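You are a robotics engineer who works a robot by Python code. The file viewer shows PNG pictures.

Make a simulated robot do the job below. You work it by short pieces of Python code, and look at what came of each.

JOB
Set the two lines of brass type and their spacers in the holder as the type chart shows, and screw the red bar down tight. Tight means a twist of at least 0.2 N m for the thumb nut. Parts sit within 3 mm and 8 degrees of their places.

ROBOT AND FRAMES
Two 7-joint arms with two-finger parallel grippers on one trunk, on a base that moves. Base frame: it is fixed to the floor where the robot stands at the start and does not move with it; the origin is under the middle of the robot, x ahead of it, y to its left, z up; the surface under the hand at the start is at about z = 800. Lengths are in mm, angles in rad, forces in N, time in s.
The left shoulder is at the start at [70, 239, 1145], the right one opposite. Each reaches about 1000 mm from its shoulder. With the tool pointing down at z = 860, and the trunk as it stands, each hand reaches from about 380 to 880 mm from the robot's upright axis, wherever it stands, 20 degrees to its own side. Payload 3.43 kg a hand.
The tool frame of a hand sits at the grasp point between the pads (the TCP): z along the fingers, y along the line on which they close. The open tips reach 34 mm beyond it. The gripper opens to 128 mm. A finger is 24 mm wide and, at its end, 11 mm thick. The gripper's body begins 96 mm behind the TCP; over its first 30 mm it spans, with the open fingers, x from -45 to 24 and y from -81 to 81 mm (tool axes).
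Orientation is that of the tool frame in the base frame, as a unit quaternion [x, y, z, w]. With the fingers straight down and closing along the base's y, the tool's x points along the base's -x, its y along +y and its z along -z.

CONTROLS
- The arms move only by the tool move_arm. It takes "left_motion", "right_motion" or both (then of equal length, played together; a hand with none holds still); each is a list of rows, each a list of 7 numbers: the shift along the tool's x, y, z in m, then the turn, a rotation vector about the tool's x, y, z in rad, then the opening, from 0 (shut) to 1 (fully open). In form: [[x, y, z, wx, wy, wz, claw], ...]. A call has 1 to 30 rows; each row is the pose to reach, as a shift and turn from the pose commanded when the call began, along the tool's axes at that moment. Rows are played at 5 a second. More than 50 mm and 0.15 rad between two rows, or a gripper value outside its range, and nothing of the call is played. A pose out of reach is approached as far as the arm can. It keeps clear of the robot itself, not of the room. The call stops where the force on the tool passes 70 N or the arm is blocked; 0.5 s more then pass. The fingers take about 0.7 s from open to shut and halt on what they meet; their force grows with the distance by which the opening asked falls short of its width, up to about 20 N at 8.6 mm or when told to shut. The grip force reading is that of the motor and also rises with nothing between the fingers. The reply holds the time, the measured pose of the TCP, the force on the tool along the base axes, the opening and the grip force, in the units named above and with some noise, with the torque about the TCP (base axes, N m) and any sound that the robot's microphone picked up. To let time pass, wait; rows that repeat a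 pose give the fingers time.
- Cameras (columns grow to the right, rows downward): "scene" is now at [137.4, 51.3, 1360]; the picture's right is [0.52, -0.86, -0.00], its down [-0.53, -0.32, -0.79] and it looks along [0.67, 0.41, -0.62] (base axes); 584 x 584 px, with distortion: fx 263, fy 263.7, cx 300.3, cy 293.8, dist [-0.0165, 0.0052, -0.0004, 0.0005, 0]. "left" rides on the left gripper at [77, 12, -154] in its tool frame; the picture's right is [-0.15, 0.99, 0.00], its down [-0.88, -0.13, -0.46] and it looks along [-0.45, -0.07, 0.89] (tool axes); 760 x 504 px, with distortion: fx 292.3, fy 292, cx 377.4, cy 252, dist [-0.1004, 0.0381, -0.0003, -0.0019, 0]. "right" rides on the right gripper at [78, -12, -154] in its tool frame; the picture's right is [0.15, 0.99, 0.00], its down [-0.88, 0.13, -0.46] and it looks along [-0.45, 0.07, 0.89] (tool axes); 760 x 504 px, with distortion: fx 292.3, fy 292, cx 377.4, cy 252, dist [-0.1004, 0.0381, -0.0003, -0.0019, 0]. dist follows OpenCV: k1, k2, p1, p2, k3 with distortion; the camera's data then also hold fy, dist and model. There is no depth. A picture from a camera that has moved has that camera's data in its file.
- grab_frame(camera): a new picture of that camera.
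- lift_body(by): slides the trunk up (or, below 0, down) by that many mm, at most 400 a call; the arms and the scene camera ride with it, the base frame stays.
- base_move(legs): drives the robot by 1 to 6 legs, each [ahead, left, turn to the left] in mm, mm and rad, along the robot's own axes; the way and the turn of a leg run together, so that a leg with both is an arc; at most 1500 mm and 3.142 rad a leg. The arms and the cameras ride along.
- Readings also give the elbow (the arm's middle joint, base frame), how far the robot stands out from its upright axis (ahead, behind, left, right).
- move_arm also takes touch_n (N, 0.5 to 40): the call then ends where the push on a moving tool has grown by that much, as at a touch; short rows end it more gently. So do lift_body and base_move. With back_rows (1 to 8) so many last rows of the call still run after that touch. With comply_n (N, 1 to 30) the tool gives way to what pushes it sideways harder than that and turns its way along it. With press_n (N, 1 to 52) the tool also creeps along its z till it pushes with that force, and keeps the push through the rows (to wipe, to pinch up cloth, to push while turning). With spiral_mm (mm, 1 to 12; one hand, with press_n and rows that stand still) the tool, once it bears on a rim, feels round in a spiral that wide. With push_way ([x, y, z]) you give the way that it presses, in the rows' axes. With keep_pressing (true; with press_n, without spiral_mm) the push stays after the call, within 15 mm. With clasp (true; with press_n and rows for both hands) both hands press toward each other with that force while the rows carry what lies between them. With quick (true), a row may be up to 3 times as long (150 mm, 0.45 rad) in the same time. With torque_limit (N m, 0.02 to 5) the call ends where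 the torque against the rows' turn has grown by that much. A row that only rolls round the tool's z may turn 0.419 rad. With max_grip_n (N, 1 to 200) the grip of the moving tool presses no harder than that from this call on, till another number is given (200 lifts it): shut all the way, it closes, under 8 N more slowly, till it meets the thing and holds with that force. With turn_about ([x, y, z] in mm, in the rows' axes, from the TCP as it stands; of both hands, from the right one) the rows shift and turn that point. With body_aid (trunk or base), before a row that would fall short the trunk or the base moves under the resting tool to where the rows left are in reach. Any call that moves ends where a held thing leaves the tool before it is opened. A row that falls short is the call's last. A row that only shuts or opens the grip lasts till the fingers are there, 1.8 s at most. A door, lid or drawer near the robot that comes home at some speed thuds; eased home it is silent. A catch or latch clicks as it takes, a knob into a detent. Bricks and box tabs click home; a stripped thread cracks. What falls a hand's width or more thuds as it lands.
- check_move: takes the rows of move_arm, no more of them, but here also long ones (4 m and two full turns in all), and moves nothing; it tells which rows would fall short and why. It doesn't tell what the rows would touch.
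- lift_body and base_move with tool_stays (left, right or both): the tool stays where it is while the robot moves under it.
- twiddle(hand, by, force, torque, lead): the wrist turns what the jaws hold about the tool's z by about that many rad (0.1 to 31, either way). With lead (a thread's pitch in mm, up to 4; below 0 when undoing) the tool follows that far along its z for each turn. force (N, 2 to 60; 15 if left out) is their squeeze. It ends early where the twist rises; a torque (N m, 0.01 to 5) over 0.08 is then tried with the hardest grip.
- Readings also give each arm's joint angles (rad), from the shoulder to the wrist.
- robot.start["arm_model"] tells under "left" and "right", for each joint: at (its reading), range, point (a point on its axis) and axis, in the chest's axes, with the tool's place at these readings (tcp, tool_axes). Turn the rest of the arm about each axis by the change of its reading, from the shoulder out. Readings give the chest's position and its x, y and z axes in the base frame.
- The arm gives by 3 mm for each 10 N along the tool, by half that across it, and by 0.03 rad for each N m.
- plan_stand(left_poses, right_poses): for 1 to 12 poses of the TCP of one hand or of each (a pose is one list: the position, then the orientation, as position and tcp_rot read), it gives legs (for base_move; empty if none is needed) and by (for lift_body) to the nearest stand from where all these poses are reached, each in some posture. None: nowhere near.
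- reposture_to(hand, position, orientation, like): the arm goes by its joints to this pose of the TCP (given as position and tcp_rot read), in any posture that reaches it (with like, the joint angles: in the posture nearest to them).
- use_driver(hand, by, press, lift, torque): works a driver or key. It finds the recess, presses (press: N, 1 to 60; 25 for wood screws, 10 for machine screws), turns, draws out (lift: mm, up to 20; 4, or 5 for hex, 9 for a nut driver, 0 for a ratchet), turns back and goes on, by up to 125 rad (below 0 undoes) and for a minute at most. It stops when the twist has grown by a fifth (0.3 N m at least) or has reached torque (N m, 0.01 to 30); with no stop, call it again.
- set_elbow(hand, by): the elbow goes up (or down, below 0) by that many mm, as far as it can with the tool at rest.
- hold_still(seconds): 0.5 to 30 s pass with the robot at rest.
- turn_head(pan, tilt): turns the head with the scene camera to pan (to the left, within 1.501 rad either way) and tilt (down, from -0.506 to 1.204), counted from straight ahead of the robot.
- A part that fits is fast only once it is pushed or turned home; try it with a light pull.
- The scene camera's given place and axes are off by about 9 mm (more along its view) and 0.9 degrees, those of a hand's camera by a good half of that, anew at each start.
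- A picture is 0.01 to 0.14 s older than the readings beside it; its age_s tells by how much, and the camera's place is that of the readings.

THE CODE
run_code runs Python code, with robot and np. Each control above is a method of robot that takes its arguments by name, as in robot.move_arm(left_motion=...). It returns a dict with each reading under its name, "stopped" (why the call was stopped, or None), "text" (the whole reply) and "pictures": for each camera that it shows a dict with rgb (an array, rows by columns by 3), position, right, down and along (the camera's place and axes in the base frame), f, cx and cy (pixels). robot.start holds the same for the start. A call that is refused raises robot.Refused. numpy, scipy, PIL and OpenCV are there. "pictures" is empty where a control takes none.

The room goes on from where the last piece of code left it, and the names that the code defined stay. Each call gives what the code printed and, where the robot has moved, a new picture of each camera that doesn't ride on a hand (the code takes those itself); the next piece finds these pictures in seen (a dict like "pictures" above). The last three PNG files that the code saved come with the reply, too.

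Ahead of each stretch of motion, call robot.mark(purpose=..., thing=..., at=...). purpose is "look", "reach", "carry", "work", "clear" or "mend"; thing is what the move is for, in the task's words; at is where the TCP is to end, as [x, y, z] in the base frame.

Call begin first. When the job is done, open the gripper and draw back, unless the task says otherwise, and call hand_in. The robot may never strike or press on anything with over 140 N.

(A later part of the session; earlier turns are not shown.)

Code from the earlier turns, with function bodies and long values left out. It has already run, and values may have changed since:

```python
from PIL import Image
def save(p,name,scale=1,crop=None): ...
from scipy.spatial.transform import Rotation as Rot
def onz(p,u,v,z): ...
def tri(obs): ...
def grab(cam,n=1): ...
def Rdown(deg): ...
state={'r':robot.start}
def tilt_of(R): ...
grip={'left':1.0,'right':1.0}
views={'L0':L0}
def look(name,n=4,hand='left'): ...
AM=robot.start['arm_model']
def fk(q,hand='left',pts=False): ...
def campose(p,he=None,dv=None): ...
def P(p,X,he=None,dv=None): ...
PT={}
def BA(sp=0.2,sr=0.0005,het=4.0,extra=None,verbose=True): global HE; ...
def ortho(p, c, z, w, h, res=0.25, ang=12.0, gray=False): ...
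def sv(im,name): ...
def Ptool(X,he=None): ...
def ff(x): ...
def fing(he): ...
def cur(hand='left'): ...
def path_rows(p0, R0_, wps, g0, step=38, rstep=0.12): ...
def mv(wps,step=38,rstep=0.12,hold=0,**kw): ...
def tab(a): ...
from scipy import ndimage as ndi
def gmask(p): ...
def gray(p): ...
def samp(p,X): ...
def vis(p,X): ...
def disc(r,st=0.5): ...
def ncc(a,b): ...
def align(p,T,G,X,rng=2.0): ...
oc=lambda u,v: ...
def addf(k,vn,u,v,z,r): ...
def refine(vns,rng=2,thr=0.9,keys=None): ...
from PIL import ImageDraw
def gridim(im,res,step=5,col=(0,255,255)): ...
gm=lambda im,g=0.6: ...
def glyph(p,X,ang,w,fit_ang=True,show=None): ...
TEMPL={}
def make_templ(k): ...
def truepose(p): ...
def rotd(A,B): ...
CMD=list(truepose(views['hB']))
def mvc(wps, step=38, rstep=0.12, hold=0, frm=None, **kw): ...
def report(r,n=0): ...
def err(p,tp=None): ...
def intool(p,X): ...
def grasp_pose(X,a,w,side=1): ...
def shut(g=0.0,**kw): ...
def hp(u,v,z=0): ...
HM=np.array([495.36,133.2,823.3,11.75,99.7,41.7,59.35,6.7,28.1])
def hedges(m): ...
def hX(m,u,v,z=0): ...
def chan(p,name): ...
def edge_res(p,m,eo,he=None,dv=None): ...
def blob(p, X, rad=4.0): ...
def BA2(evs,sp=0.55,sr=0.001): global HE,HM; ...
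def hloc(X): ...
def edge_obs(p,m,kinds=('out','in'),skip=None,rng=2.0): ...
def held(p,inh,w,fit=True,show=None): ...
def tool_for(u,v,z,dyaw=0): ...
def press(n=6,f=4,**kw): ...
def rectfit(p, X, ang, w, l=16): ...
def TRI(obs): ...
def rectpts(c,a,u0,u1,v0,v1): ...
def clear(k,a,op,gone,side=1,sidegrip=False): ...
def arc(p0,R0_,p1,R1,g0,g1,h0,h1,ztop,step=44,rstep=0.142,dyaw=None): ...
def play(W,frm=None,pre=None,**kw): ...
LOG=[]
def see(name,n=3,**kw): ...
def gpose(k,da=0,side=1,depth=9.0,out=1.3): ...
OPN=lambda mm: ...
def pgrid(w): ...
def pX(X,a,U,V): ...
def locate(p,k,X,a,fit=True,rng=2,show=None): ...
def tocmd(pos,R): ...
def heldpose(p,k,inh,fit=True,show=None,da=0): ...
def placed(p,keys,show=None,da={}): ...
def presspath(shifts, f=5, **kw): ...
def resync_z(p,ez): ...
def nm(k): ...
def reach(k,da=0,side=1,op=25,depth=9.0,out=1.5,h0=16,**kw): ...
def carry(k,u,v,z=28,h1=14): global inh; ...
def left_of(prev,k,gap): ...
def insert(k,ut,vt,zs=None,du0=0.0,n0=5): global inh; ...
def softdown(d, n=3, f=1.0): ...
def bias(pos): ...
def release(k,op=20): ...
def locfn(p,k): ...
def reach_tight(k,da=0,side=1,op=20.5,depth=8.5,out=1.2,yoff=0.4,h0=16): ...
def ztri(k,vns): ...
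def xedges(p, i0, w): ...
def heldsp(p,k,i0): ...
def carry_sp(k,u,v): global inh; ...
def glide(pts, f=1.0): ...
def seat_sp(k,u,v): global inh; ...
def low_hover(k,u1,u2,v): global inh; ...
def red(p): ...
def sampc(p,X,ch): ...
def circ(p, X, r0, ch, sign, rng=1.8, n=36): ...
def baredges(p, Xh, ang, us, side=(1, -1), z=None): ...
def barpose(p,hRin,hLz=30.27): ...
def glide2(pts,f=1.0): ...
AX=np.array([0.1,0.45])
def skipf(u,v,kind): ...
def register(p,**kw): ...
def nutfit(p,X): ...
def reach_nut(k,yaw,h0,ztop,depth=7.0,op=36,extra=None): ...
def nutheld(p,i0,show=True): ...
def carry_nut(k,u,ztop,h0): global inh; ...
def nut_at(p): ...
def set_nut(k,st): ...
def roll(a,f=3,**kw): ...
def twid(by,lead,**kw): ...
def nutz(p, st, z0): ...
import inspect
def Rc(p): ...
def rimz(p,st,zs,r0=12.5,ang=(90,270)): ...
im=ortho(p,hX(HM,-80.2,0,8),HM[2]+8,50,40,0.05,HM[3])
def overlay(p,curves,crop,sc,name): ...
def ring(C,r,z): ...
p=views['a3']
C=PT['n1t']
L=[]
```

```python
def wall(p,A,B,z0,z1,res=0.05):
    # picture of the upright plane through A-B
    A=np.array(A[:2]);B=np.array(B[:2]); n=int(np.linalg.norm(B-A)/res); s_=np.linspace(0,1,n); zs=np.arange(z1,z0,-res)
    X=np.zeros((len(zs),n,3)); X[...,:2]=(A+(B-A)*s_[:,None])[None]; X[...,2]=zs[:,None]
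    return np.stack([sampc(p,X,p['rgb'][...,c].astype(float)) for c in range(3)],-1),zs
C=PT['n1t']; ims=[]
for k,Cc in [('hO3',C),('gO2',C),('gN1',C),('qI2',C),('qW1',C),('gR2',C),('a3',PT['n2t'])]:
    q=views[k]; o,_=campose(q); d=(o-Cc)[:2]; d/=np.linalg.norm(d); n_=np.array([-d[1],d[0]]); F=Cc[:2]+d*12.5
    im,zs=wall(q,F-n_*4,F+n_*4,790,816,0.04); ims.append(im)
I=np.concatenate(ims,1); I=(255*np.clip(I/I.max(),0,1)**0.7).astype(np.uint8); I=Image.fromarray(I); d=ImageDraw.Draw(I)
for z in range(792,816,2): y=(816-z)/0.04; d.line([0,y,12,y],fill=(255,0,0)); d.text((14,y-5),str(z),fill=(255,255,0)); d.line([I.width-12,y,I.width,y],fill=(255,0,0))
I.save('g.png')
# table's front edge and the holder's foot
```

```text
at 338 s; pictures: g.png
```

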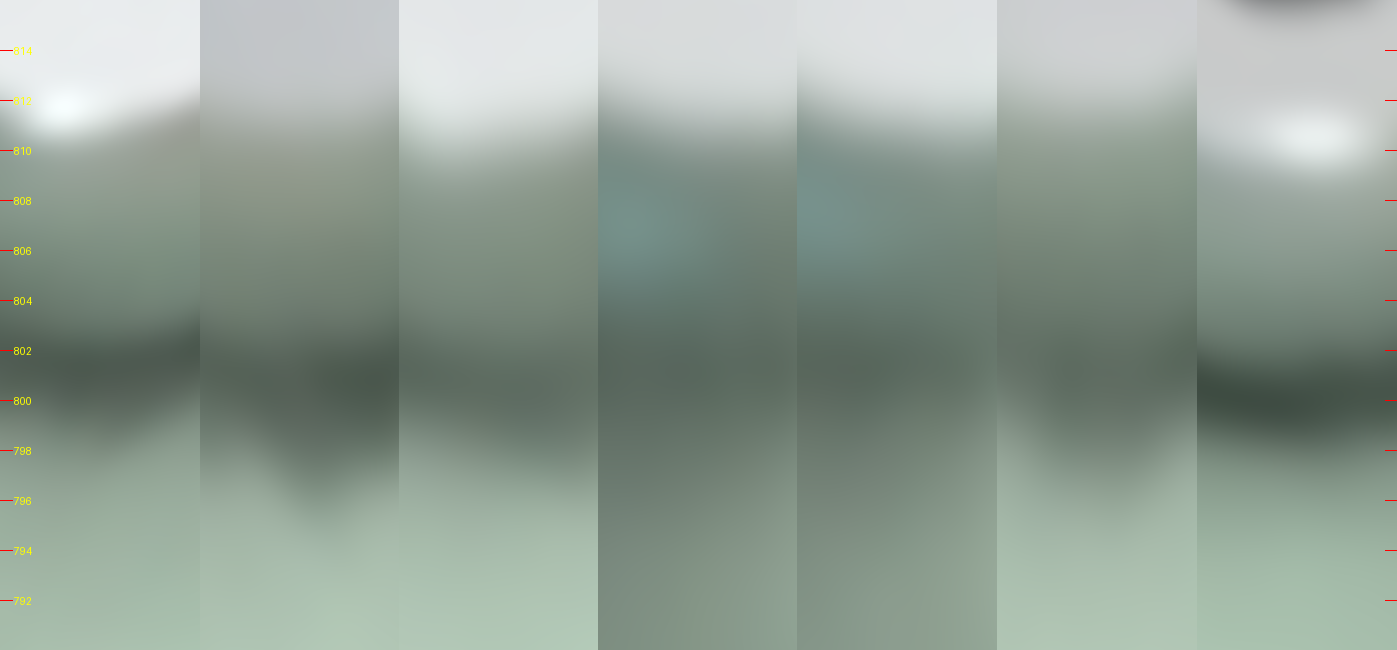

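```python
print(np.round(HM,2))
b=HM[5]; ims=[];ks=[]
for k in views:
    q=views[k]
    if 'dv' not in q: continue
    o=hloc(campose(q)[0]); A=hX(HM,0,b,0); uv=P(q,np.array([A,A-[0,0,24]]))
    if o[1]>130 and (uv[:,0]>20).all() and (uv[:,0]<740).all() and (uv[:,1]>10).all() and (uv[:,1]<320).all() and vis(q,A[None]): ks.append((k,o.round().tolist()))
print(ks)
for k,_ in ks[:12]:
    im,zs=wall(views[k],hX(HM,-2,b,0),hX(HM,2,b,0),790,828,0.04); ims.append(im)
I=np.concatenate(ims,1); I=(255*np.clip(I/I.max(),0,1)**0.7).astype(np.uint8); I=Image.fromarray(I); d=ImageDraw.Draw(I)
for z in range(792,828,2): y=(828-z)/0.04; d.line([0,y,12,y],fill=(255,0,0)); d.text((14,y-5),str(z),fill=(255,255,0)); d.line([I.width-12,y,I.width,y],fill=(255,0,0))
I.save('g.png')
```

```text
[494.9 133.8 822.9  11.7 100.4  42.2  59.4   6.5  28.2]
[('gR1', [90.0, 143.0, 187.0]), ('gP', [91.0, 205.0, 188.0]), ('hN1', [61.0, 140.0, 202.0]), ('gN1', [60.0, 141.0, 188.0]), ('gO1', [128.0, 204.0, 189.0]), ('gE', [-11.0, 142.0, 189.0]), ('gR2', [-8.0, 206.0, 190.0])]
at 338 s; pictures: g.png
```

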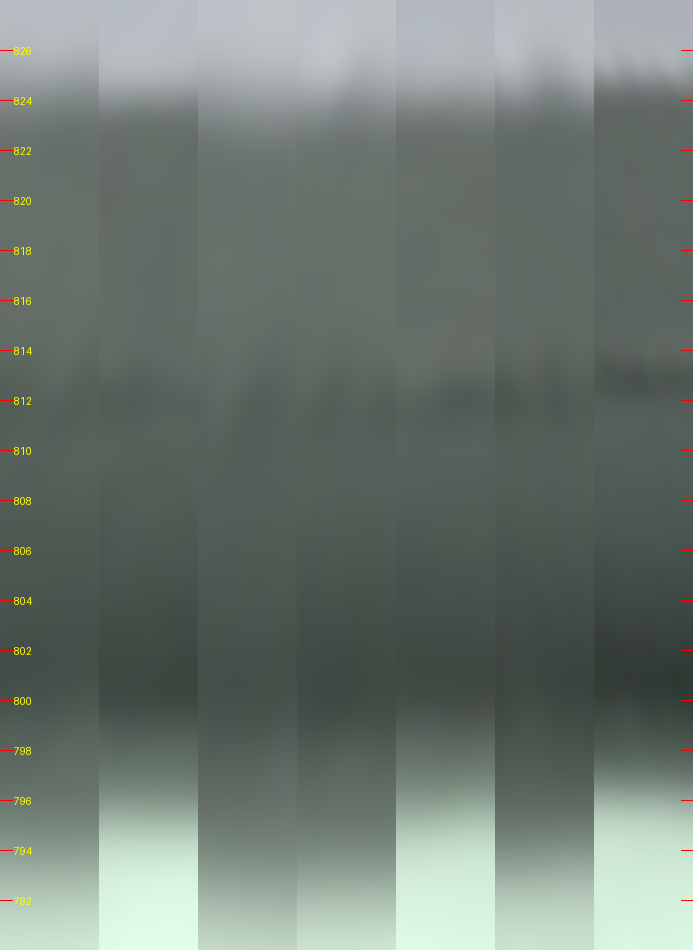

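```python
def edge_u(p,u0,vs,z,ch,w=3):
    us=np.arange(u0-w,u0+w,0.05); X=np.array([[hX(HM,u,v,z) for u in us] for v in vs]); pr=sampc(p,X,ch).mean(0); g=np.abs(ndi.gaussian_filter1d(pr,5,order=1,mode='nearest')); return us[g.argmax()]
def edge_v(p,v0,us,z,ch,w=3):
    vs=np.arange(v0-w,v0+w,0.05); X=np.array([[hX(HM,u,v,z) for v in vs] for u in us]); pr=sampc(p,X,ch).mean(0); g=np.abs(ndi.gaussian_filter1d(pr,5,order=1,mode='nearest')); return vs[g.argmax()]
for k in ['rbar','hn1','gn1','cn1','pn1','ln1','qn1','a1','a2','a3']:
    q=views[k]; o=hloc(campose(q)[0]); ch=q['rgb'][...,0].astype(float)
    uv=P(q,hX(HM,92,0,8)[None])[0]
    s1='cam %s'%o.round().tolist()
    if 3<uv[0]<757 and 3<uv[1]<330:
        s1+=' | right end u %.2f, holder end u %.2f'%(edge_u(q,92,np.linspace(3,7,9),8,ch),edge_u(q,HM[4],np.linspace(-35,-20,9),0,q['rgb'][...,1].astype(float)))
        s1+=' v edges %.2f %.2f'%(edge_v(q,8.3,np.linspace(63,73,9),8,ch,2),edge_v(q,-8.7,np.linspace(63,73,9),8,ch,2))
    uv=P(q,hX(HM,-64,0,8)[None])[0]
    if k!='rbar': s1+=' | left v edges %.2f %.2f'%(edge_v(q,8.3,np.linspace(-66,-61,9),8,ch,2),edge_v(q,-8.7,np.linspace(-66,-63,9),8,ch,2))
    print(k,s1)
ims=[]
for k in ['qn1','tn1','a1','a3']:
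    q=views[k]; im=ortho(q,hX(HM,-80.2,0,23),HM[2]+23,36,36,0.06,HM[3]); I=Image.fromarray(gridim(gm(im),0.06)); d=ImageDraw.Draw(I); c=(im.shape[0]-1)/2
    for rr in(12.5,3.5,2.3): d.ellipse([c-rr/.06,c-rr/.06,c+rr/.06,c+rr/.06],outline=(255,0,0))
    ims.append(np.array(I))
Image.fromarray(np.concatenate([np.concatenate(ims[:2],1),np.concatenate(ims[2:],1)],0)).save('g.png')
```

```text
rbar cam [82.0, -17.0, 202.0] | right end u 91.85, holder end u 100.53 v edges 8.20 -8.55
hn1 cam [-42.0, 61.0, 181.0] | left v edges 7.95 -8.85
gn1 cam [-41.0, 60.0, 171.0] | left v edges 7.90 -8.85
cn1 cam [-41.0, 60.0, 170.0] | left v edges 7.90 -8.90
pn1 cam [-0.0, -19.0, 221.0] | left v edges 8.40 -8.90
ln1 cam [1.0, -16.0, 219.0] | left v edges 8.45 -8.75
qn1 cam [2.0, -16.0, 209.0] | left v edges 8.45 -8.75
a1 cam [3.0, 16.0, 206.0] | left v edges 8.15 -8.85
a2 cam [-17.0, 54.0, 205.0] | right end u 92.15, holder end u 100.38 v edges 7.85 -8.95 | left v edges 7.95 -8.95
a3 cam [-17.0, 54.0, 205.0] | right end u 92.15, holder end u 100.38 v edges 7.80 -8.95 | left v edges 7.95 -8.90
at 338 s; pictures: g.png
```

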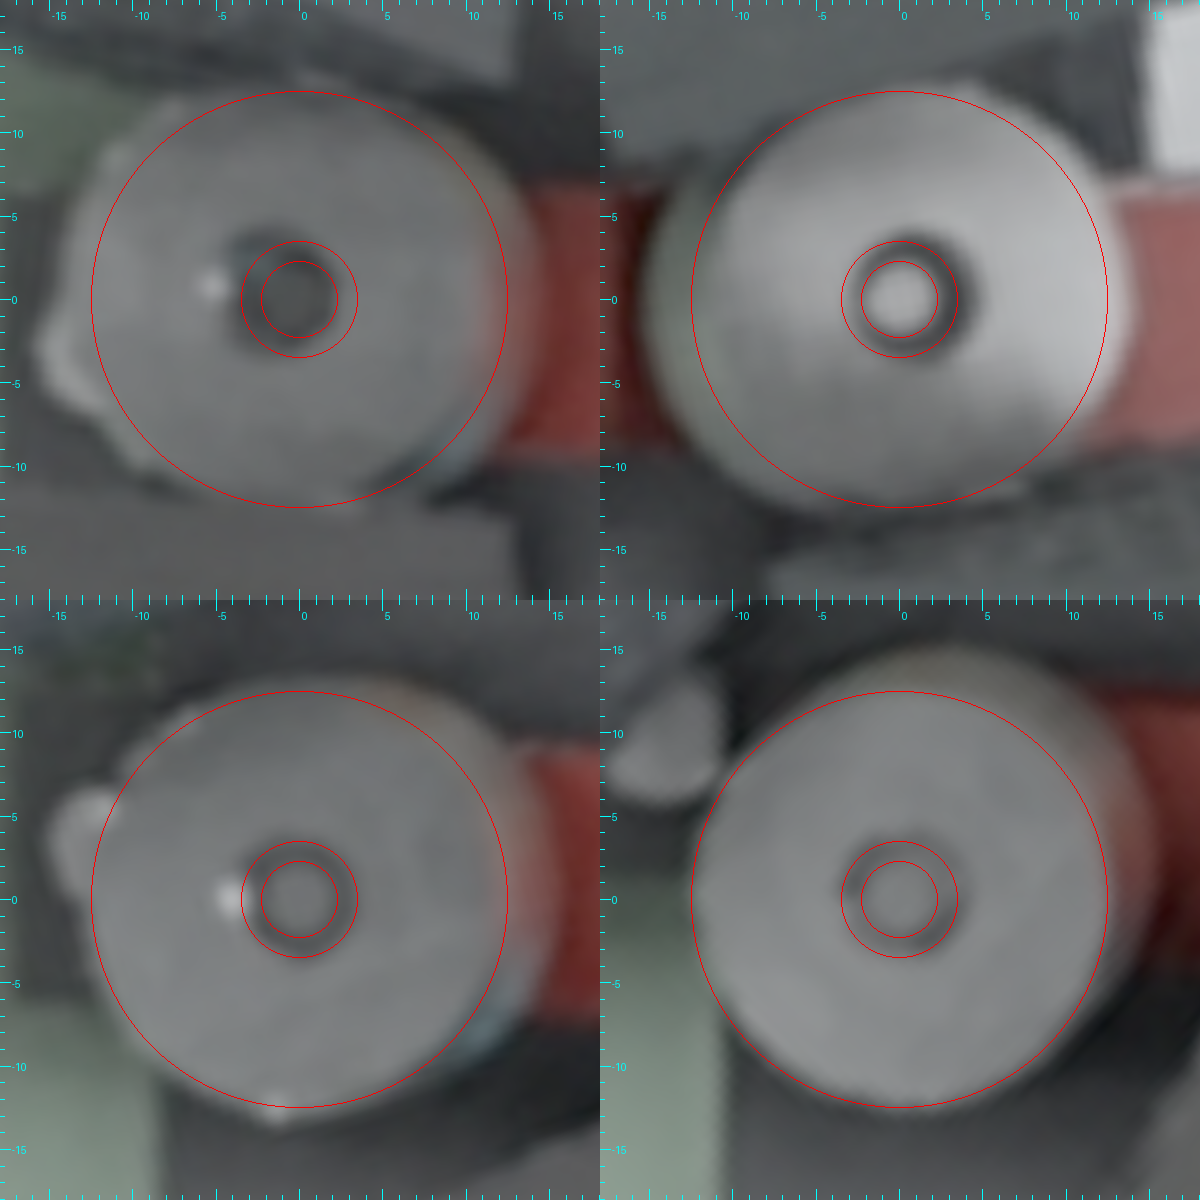

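```python
C=PT['n2t']; L=[]
for k,q in views.items():
    o,_=campose(q); uv=P(q,C[None])[0]; d=o-C; el=np.degrees(np.arctan2(d[2],np.hypot(*d[:2])))
    if 10<uv[0]<750 and 10<uv[1]<400 and vis(q,C[None]): L.append((round(el),round(np.linalg.norm(d)),k,uv.round().tolist()))
print(sorted(L)[::-1][:8])
ims=[]
for _,_,k,_ in sorted(L)[::-1][:1]+[(0,0,'a3',0)]:
    im=ortho(views[k],C,800,300,360,0.4,0); ims.append(np.array(gridim(gm(im),0.4)))
Image.fromarray(np.concatenate(ims,1)).save('g.png')
s_=grab('scene',4); save(s_,'h.png',4,(40,170,340,400))
```

```text
[(71, 534, 'L0', [435.0, 197.0]), (59, 415, 'A', [525.0, 199.0]), (52, 468, 'A2', [569.0, 216.0]), (50, 475, 'C0', [604.0, 185.0]), (35, 455, 'B', [714.0, 243.0]), (35, 367, 'hS1', [134.0, 316.0]), (34, 362, 'gS1', [123.0, 324.0]), (31, 428, 'a3', [64.0, 310.0])]
at 338 s; pictures: g.png, h.png
```

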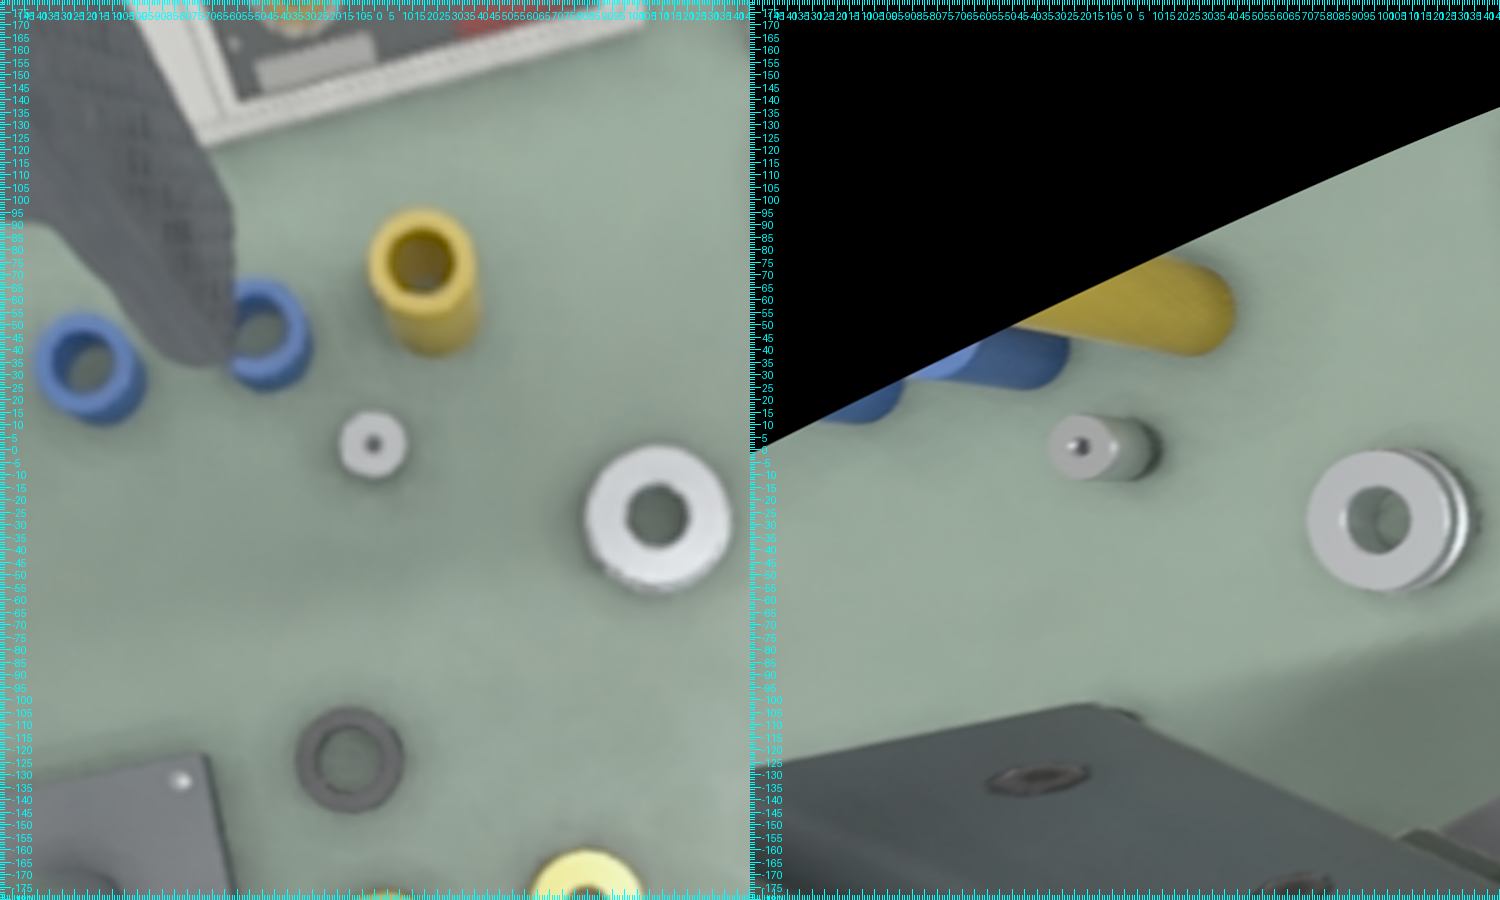

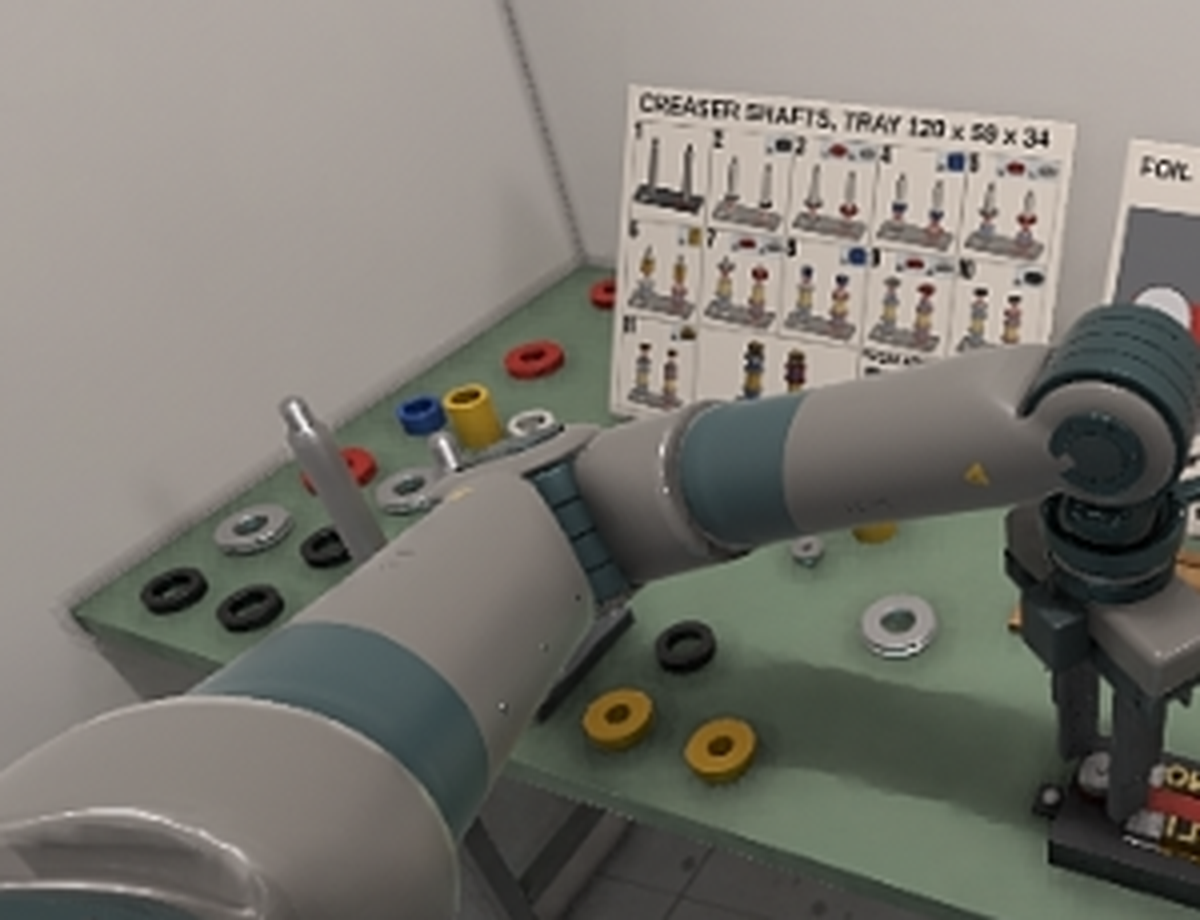

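```python
save(views['L0'],'g.png',2); 
q=robot.start['pictures']['scene']; save(q,'h.png',4,(40,170,340,400))
print(np.round(campose(views['L0'])[0]))
print([(k,views[k]['r']['left_elbow'],views[k]['r']['left_position']) for k in ['gI1','gB','hn1','qn1','tn1','a1','a3']])
```

```text
[ 416.  453. 1315.]
[('gI1', [368.0, 547.3, 1174.4], [615.7, 325.0, 857.5]), ('gB', [387.8, 526.7, 1178.4], [654.2, 329.6, 856.1]), ('hn1', [363.4, 554.7, 1126.7], [546.5, 269.1, 849.5]), ('qn1', [382.8, 536.5, 1132.7], [479.3, 211.6, 877.4]), ('tn1', [380.1, 532.6, 1131.6], [479.0, 210.4, 877.6]), ('a1', [374.3, 514.4, 1013.8], [478.1, 209.9, 873.9]), ('a3', [366.1, 506.0, 990.7], [478.5, 209.7, 872.7])]
at 338 s; pictures: g.png, h.png
```

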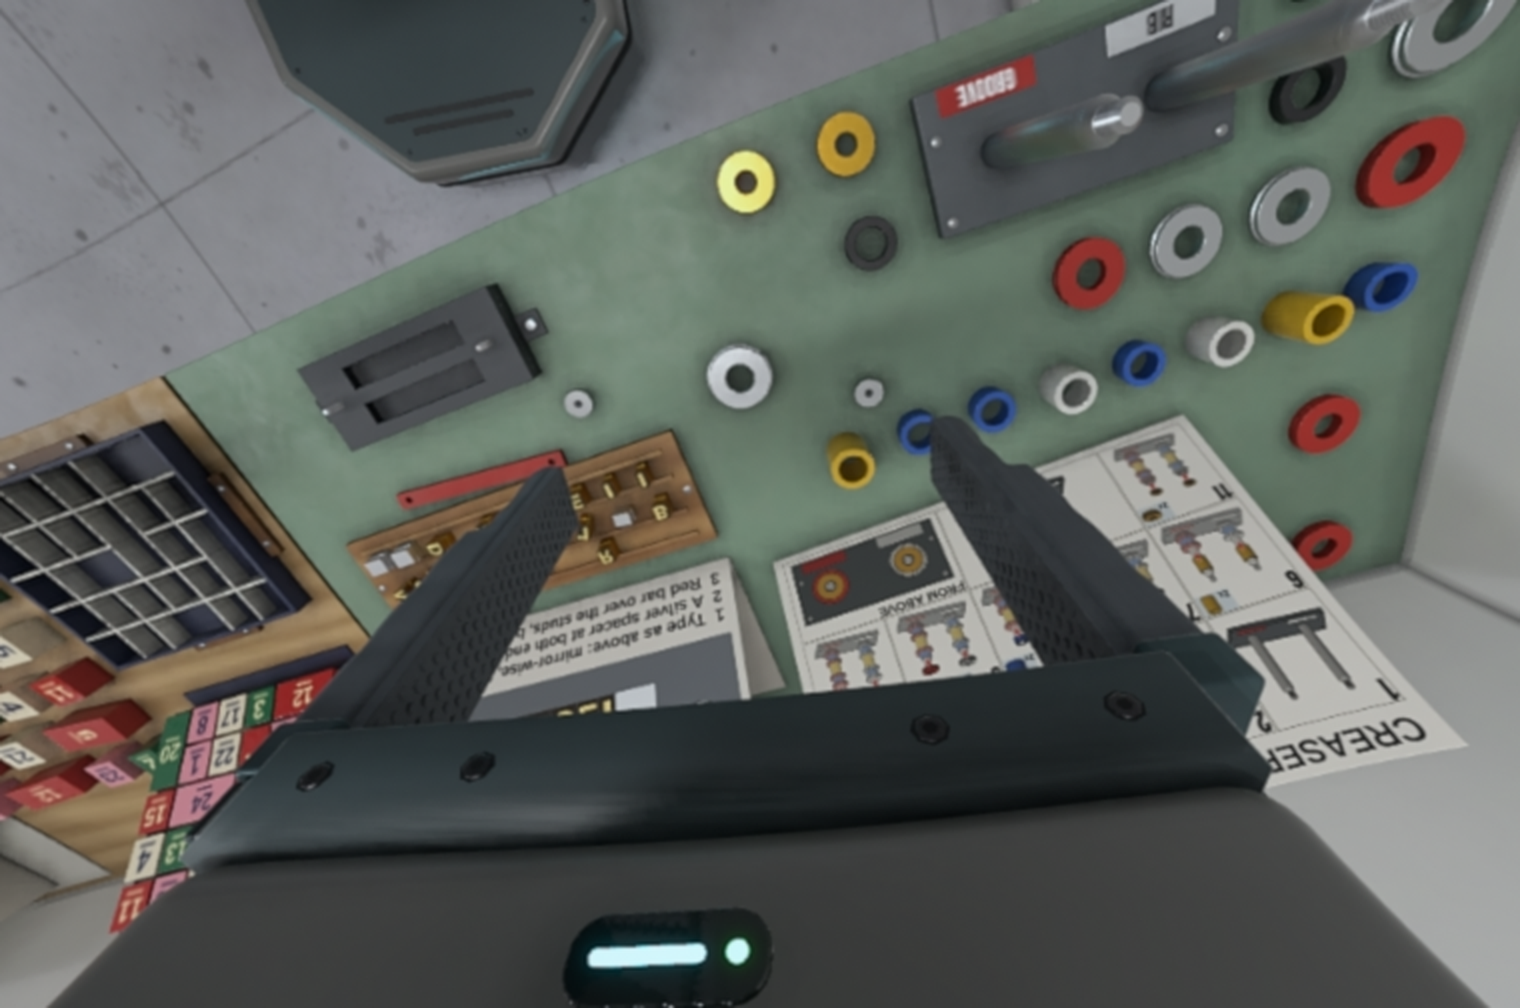

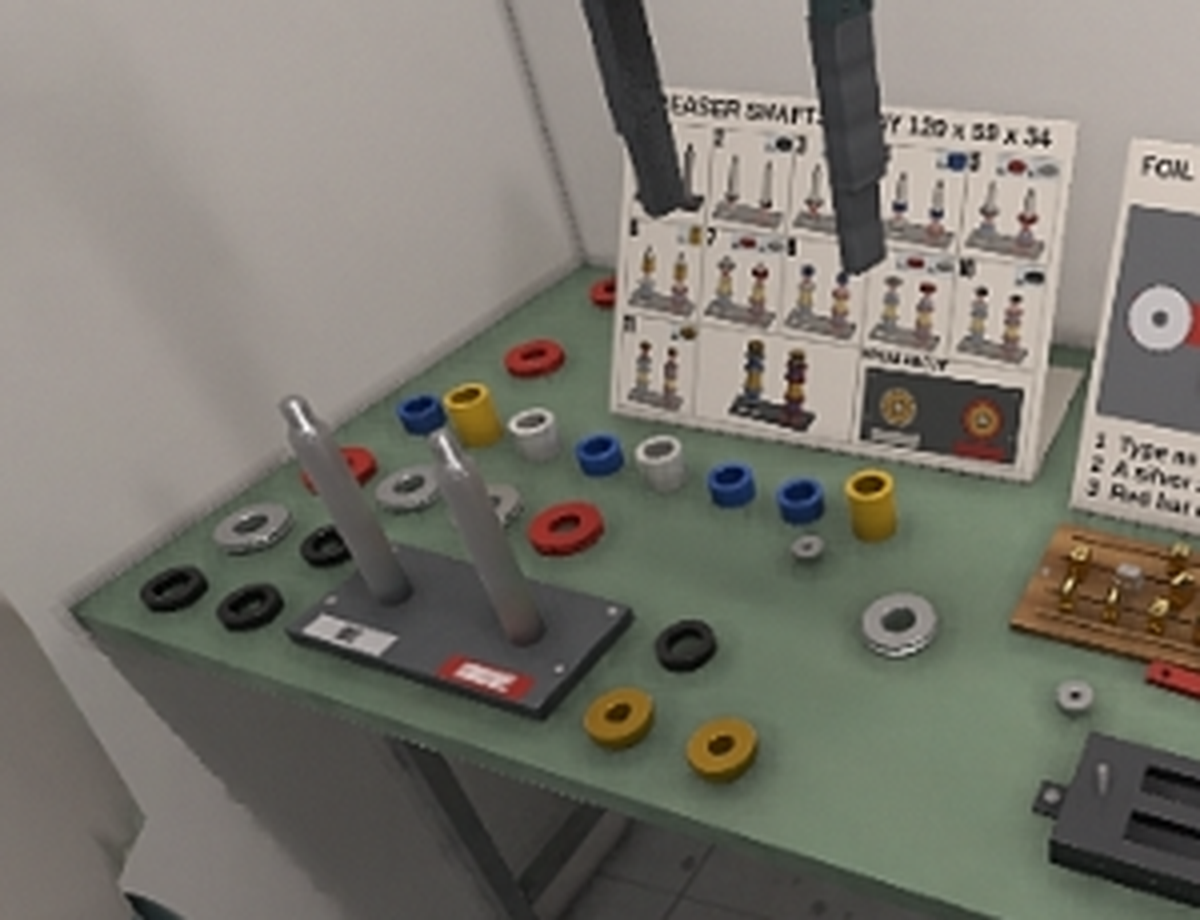

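```python
sc0=robot.start['pictures']['scene']
S1,e=tri([(views['L0'],564,56),(sc0,150,279)]); print(S1,e, onz(views['L0'],500,76,810))
S2=onz(sc0,112.75,271,S1[2]); print(S2, onz(views['L0'],582,46,810))
r=state['r']; q0=np.array(r['left_joint angles']); Cp_=np.array(r['chest position']); CR_=np.array(r['chest axes']).T
def pts(q): t,R,Pp=fk(q,pts=True); return Cp_+CR_@t,CR_@R,Cp_+Pp@CR_.T
t,R,Pp=pts(q0); print(t,np.round(Pp).tolist(),r['left_elbow'])
def jac(q):
    t,R,_=pts(q); J=[]
    for i in range(7):
        d=np.zeros(7); d[i]=1e-5; t2,R2,_=pts(q+d); J.append(np.r_[(t2-t),200*Rot.from_matrix(R2@R.T).as_rotvec()]/1e-5)
    return np.array(J).T
def track(q,pos,R):
    for it in range(8):
        t,Rr,_=pts(q); q=q+np.linalg.pinv(jac(q))@np.r_[pos-t,200*Rot.from_matrix(R@Rr.T).as_rotvec()]
    return q
def segd(A,B,X): s=np.clip((X-A)@(B-A)/((B-A)@(B-A)),0,1); return np.linalg.norm(A+(B-A)*s-X)
def clr(q):
    _,_,Pp=pts(q); return min(segd(Pp[a],Pp[b],S) for a,b in[(1,3),(3,5)] for S in(S1,S2))
def raise_el(q,z):
    t0,R0q,_=pts(q)
    for it in range(400):
        if pts(q)[2][3][2]>=z: break
        n=np.linalg.svd(jac(q))[2][-1]; s=np.sign(pts(q+n*1e-3)[2][3][2]-pts(q)[2][3][2]); q=track(q+n*s*0.02,t0,R0q)
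    return q
print(np.round(AM['left']['range'],2).tolist())
tt,RR=truepose(views['a3'])
for ze in(990,1130,1180,1230):
    q=raise_el(q0,ze); print('elbow',np.round(pts(q)[2][3]).tolist(),np.round(q,2).tolist())
    W=arc(tt,RR,PT['n2t']+[0,0,39],Rdown(185),0.3,0.3,14,14,915); c=[]
    for pk,Rk,g in W: q=track(q,pk,Rk); c.append(round(clr(q)))
    print('   ',c,np.round(pts(q)[2][3]).tolist(),np.round(q,2).tolist())
```

```text
[397.1 635.  995.2] [1.8, 1.8] [401.4 642.5 810. ]
[368.7 751.9 995.2] [376.3 766.2 810. ]
[475.6 209.2 875.6] [[70.0, 163.0, 1146.0], [70.0, 239.0, 1146.0], [152.0, 325.0, 1097.0], [368.0, 506.0, 990.0], [423.0, 414.0, 1025.0], [472.0, 208.0, 1112.0], [473.0, 208.0, 1057.0]] [366.1, 506.0, 990.7]
[[-1.15, 2.97], [-0.4, 2.57], [-2.57, 2.57], [0.03, 2.51], [-2.86, 2.86], [-2.01, 2.01], [-3.0, 3.0]]
elbow [369.0, 507.0, 993.0] [1.04, 0.74, -1.0, 2.23, -1.79, 1.95, 0.89]
    [130, 119, 109, 106, 112, 121, 123, 121, 114, 104, 93, 90, 87] [247.0, 617.0, 1046.0] [0.95, 1.14, -0.86, 1.6, -1.81, 1.71, 0.45]
elbow [383.0, 533.0, 1131.0] [1.53, 0.83, -1.63, 2.23, -1.66, 1.52, 0.96]
    [175, 175, 176, 179, 183, 183, 178, 170, 159, 146, 134, 130, 126] [251.0, 628.0, 1131.0] [1.5, 1.21, -1.63, 1.6, -1.6, 1.44, 0.48]
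elbow [386.0, 527.0, 1182.0] [1.71, 0.81, -1.86, 2.23, -1.62, 1.37, 0.97]
    [221, 220, 219, 218, 215, 209, 200, 188, 175, 161, 148, 144, 140] [256.0, 626.0, 1159.0] [1.7, 1.2, -1.91, 1.6, -1.53, 1.35, 0.48]
elbow [390.0, 513.0, 1231.0] [1.88, 0.76, -2.08, 2.23, -1.59, 1.21, 0.98]
    [270, 269, 264, 257, 247, 235, 221, 206, 191, 177, 163, 159, 155] [262.0, 621.0, 1188.0] [1.88, 1.16, -2.17, 1.6, -1.45, 1.25, 0.48]
at 338 s; pictures: none, as the robot has not moved
```

```python
gp=PT['n2t']+[0,0,27]
robot.mark(purpose='reach',thing='second thumb nut',at=gp.round().tolist())
r=robot.set_elbow(hand='left',by=220); state['r']=r; report(r); print(r['left_elbow'],r['left_joint angles'])
p=look('a4',3); register(p); z=nutz(p,'stL',21.7)
CMD[:]=list(truepose(p)); LOG[:]=[('x',CMD[0].copy(),0,np.zeros(3),np.zeros(3))]; print(CMD, grip, tilt_of(CMD[1]))
```

```text
t 340.6 n 0 pos [478.4, 210.1, 872.7] F [0.5, 0.3, 0.2] T [0.03, -0.01, 0.01] w 39.6 gf 0.1 stop None
[385.5, 522.3, 1204.4] [1.803, 0.789, -1.972, 2.231, -1.602, 1.288, 0.976]
   reg 3 pts 33 edges rms/sig 0.59 [-0.19, -1.96, -0.6] [0.04, 0.03, 0.01]
   nut top 21.72 side miss 0.02 r 3.88 e 0.08 | tips at 15.83 yaw 155 tcp in holder [-80.23, 0.52]
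[array([478.9, 212.6, 872.7]), array([[ 0.9, -0.4,  0. ],
       [-0.4, -0.9,  0. ],
       [ 0. , -0. , -1. ]])] {'left': 0.309375, 'right': 1.0} [0.7 0.3]
at 341 s; pictures: scene, t.png
```

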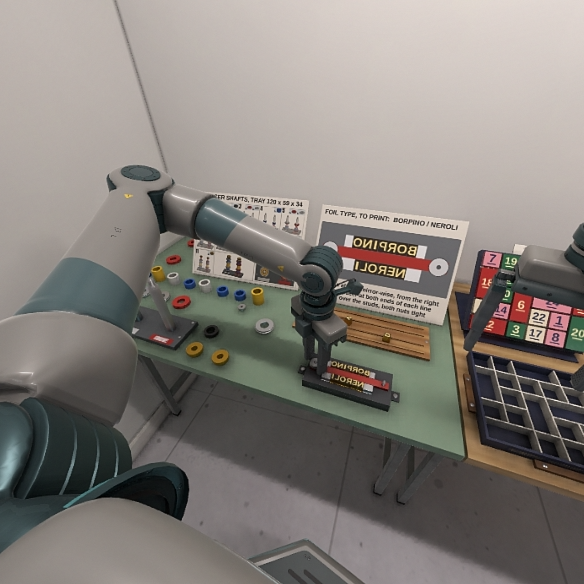

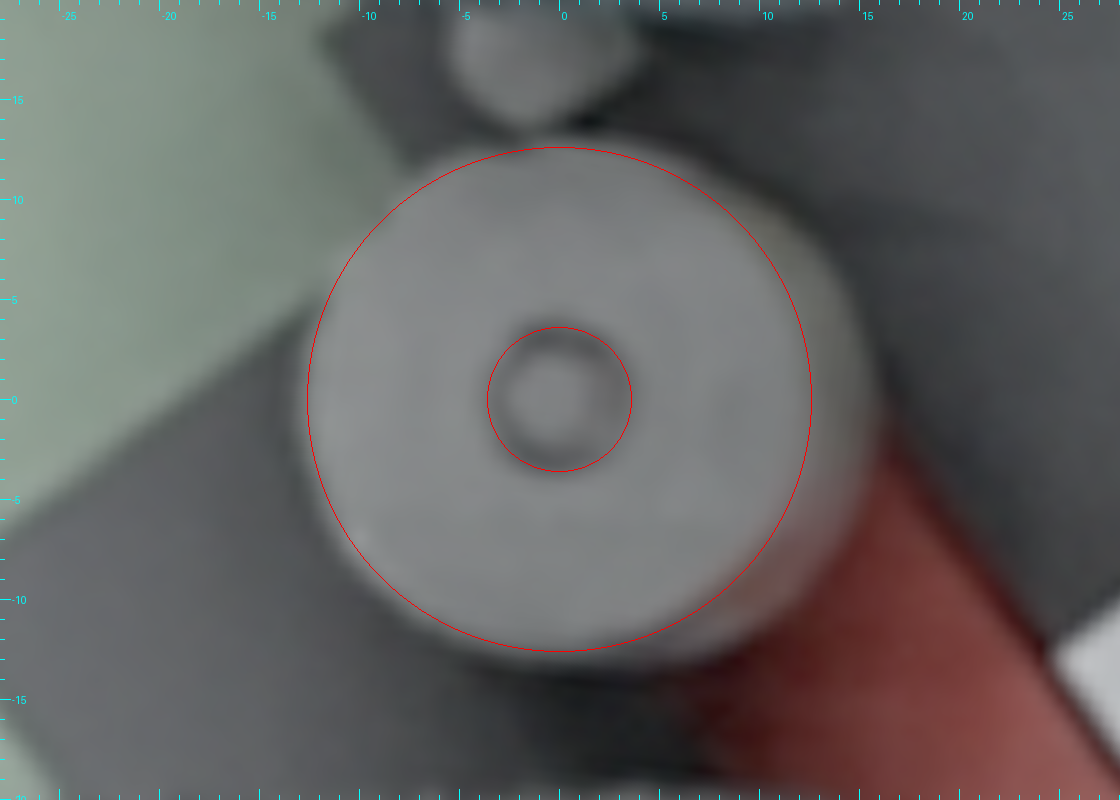

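```python
X0=PT['n2t']; R1=Rdown(192); depth=7.5; gp=X0-R1@np.r_[AX,34-depth]; TEMPL.pop('n2',None)
W=arc(*CMD,gp+[0,0,depth+6],R1,grip['left'],OPN(37),14,20,912)
print([np.round(w[0]).astype(int).tolist() for w in W])
r=play(W); print(r['left_elbow'],r['left_joint angles'])
p=look('hn2',3)
try: register(p)
except Exception as e: print('reg',e); p['dv']=np.zeros(6)
err(p); save(p,'h.png',2)
X,r0,e=nutfit(p,X0); i=intool(p,X); print('   hover',np.round(i,2).tolist(),np.round(X-X0,2).tolist(),r0,e,tilt_of(truepose(p)[1])); save(p,'g.png',6,(290,130,470,300))
```

```text
[[479, 213, 887], [485, 233, 898], [493, 262, 905], [503, 296, 910], [514, 334, 912], [526, 373, 912], [537, 412, 909], [548, 450, 904], [558, 483, 896], [566, 511, 885], [571, 529, 870], [571, 529, 860], [571, 529, 850]]
t 344.4 n 13 pos [569.6, 528.0, 853.1] F [-0.1, 0.1, 0.5] T [0.01, 0.0, -0.01] w 37.9 gf 0.1 stop None
[252.5, 626.1, 1170.6] [1.792, 1.196, -2.021, 1.639, -1.511, 1.316, 0.625]
   reg 1 pts 11 edges rms/sig 0.83 [-0.31, -0.21, -0.38] [0.06, -0.01, 0.02]
   true [569.65, 529.72, 851.37] yaw -167.99 err [-1.6, 0.26, 1.07] [0.13, -0.33, 0.01]
   hover [0.63, 1.43, 41.07] [-0.63, -0.5, 0.0] 3.709267889085459 0.12741920821330416 [0.3 0.1]
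at 344 s; pictures: scene, h.png, g.png
```

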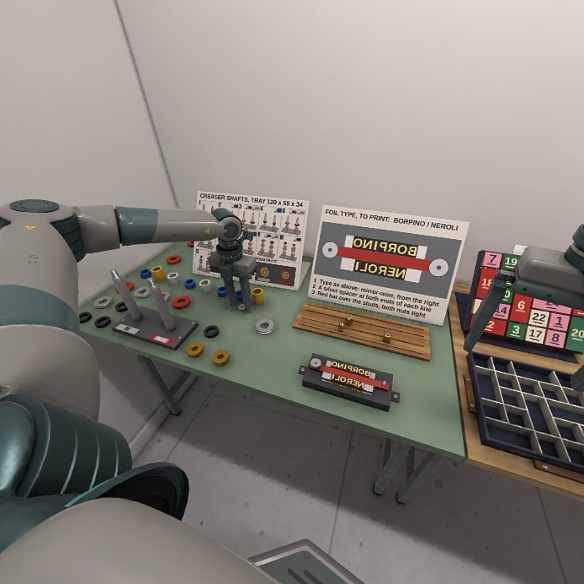

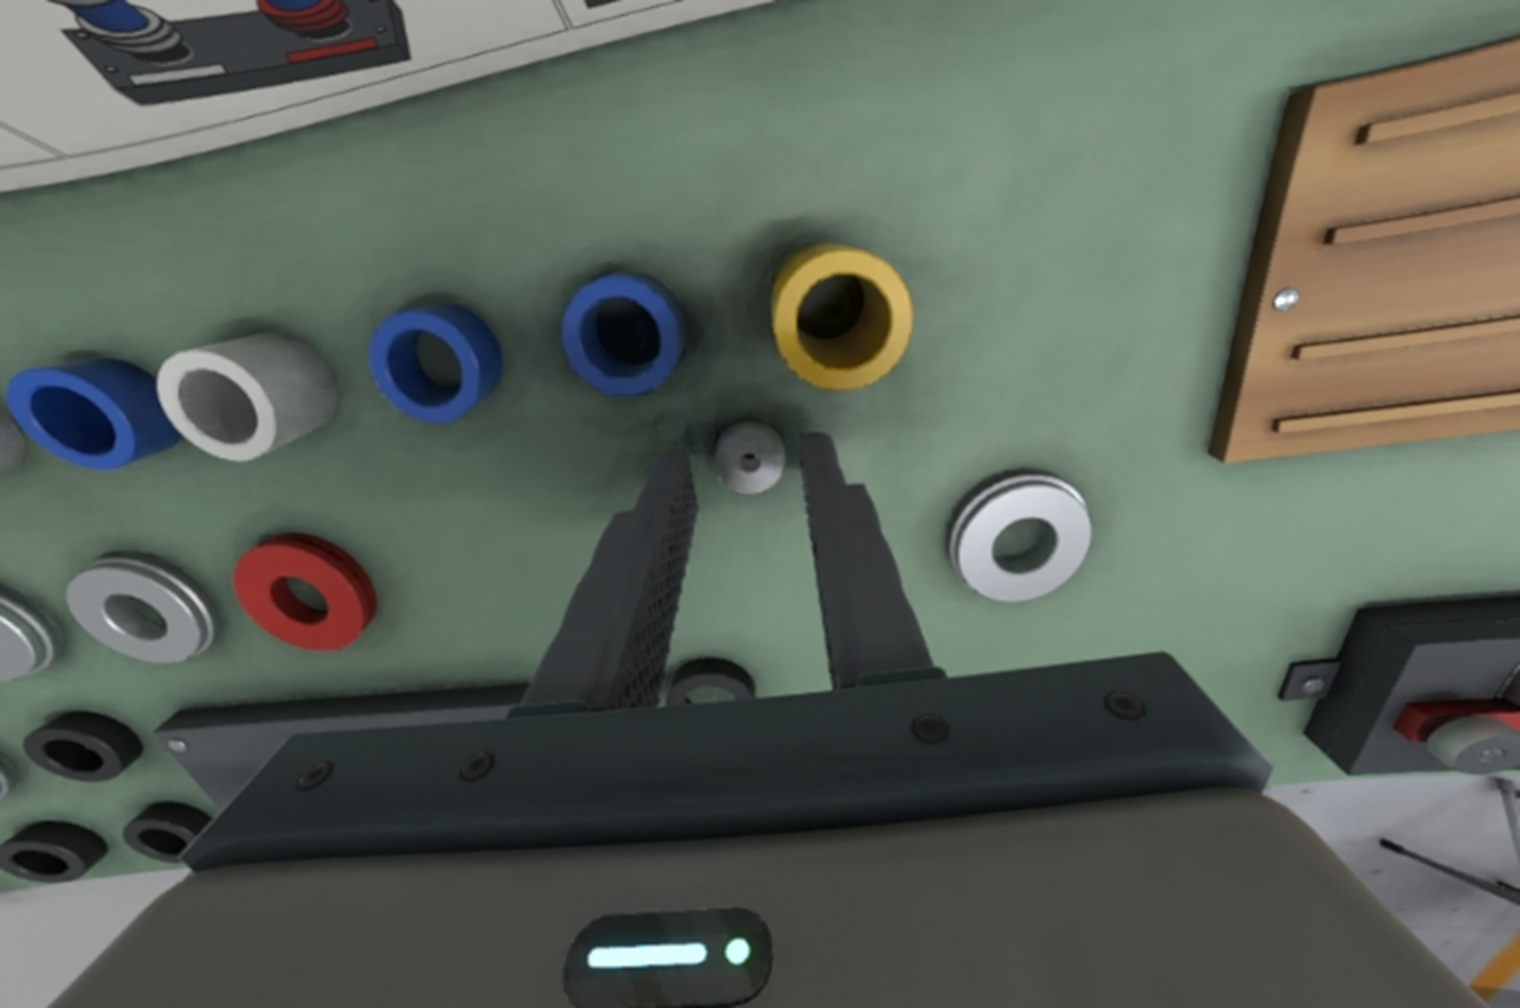

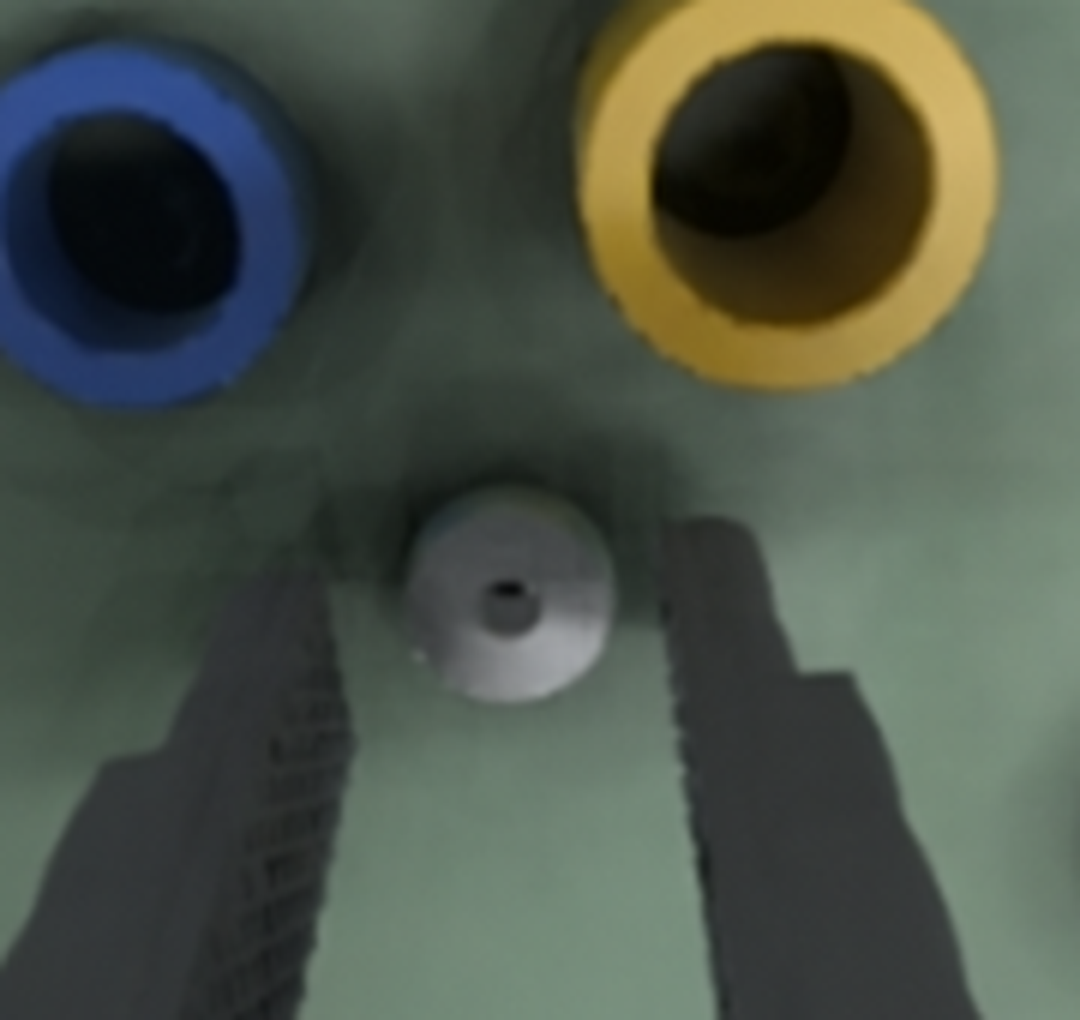

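```python
q=look('hn2b',10); q['dv']=p['dv'].copy()
crop=np.array((685,335,760,400))
overlay(q,[],crop,16,'g.png')
S=PT['stL']; z0=HM[2]
def box(u0,u1,v0,v1,z): 
    c=[(u0,v0),(u1,v0),(u1,v1),(u0,v1),(u0,v0)]; return np.array([hX(HM,*(np.array(c[i])*(1-s)+np.array(c[i+1])*s),z) for i in range(4) for s in np.linspace(0,1,25)])
overlay(q,[(ring(S,12.6,z0+21.5),(255,0,0)),(ring(S,12.6,z0+9),(255,255,0)),(box(-92,-50,-8.5,8.3,9),(0,255,255)),(box(-92,-50,-8.5,8.3,1),(0,255,0)),(box(-HM[4],-50,-HM[5],HM[5],0),(255,255,255))],crop,16,'h.png')
```

```text
at 344 s; pictures: g.png, h.png
```

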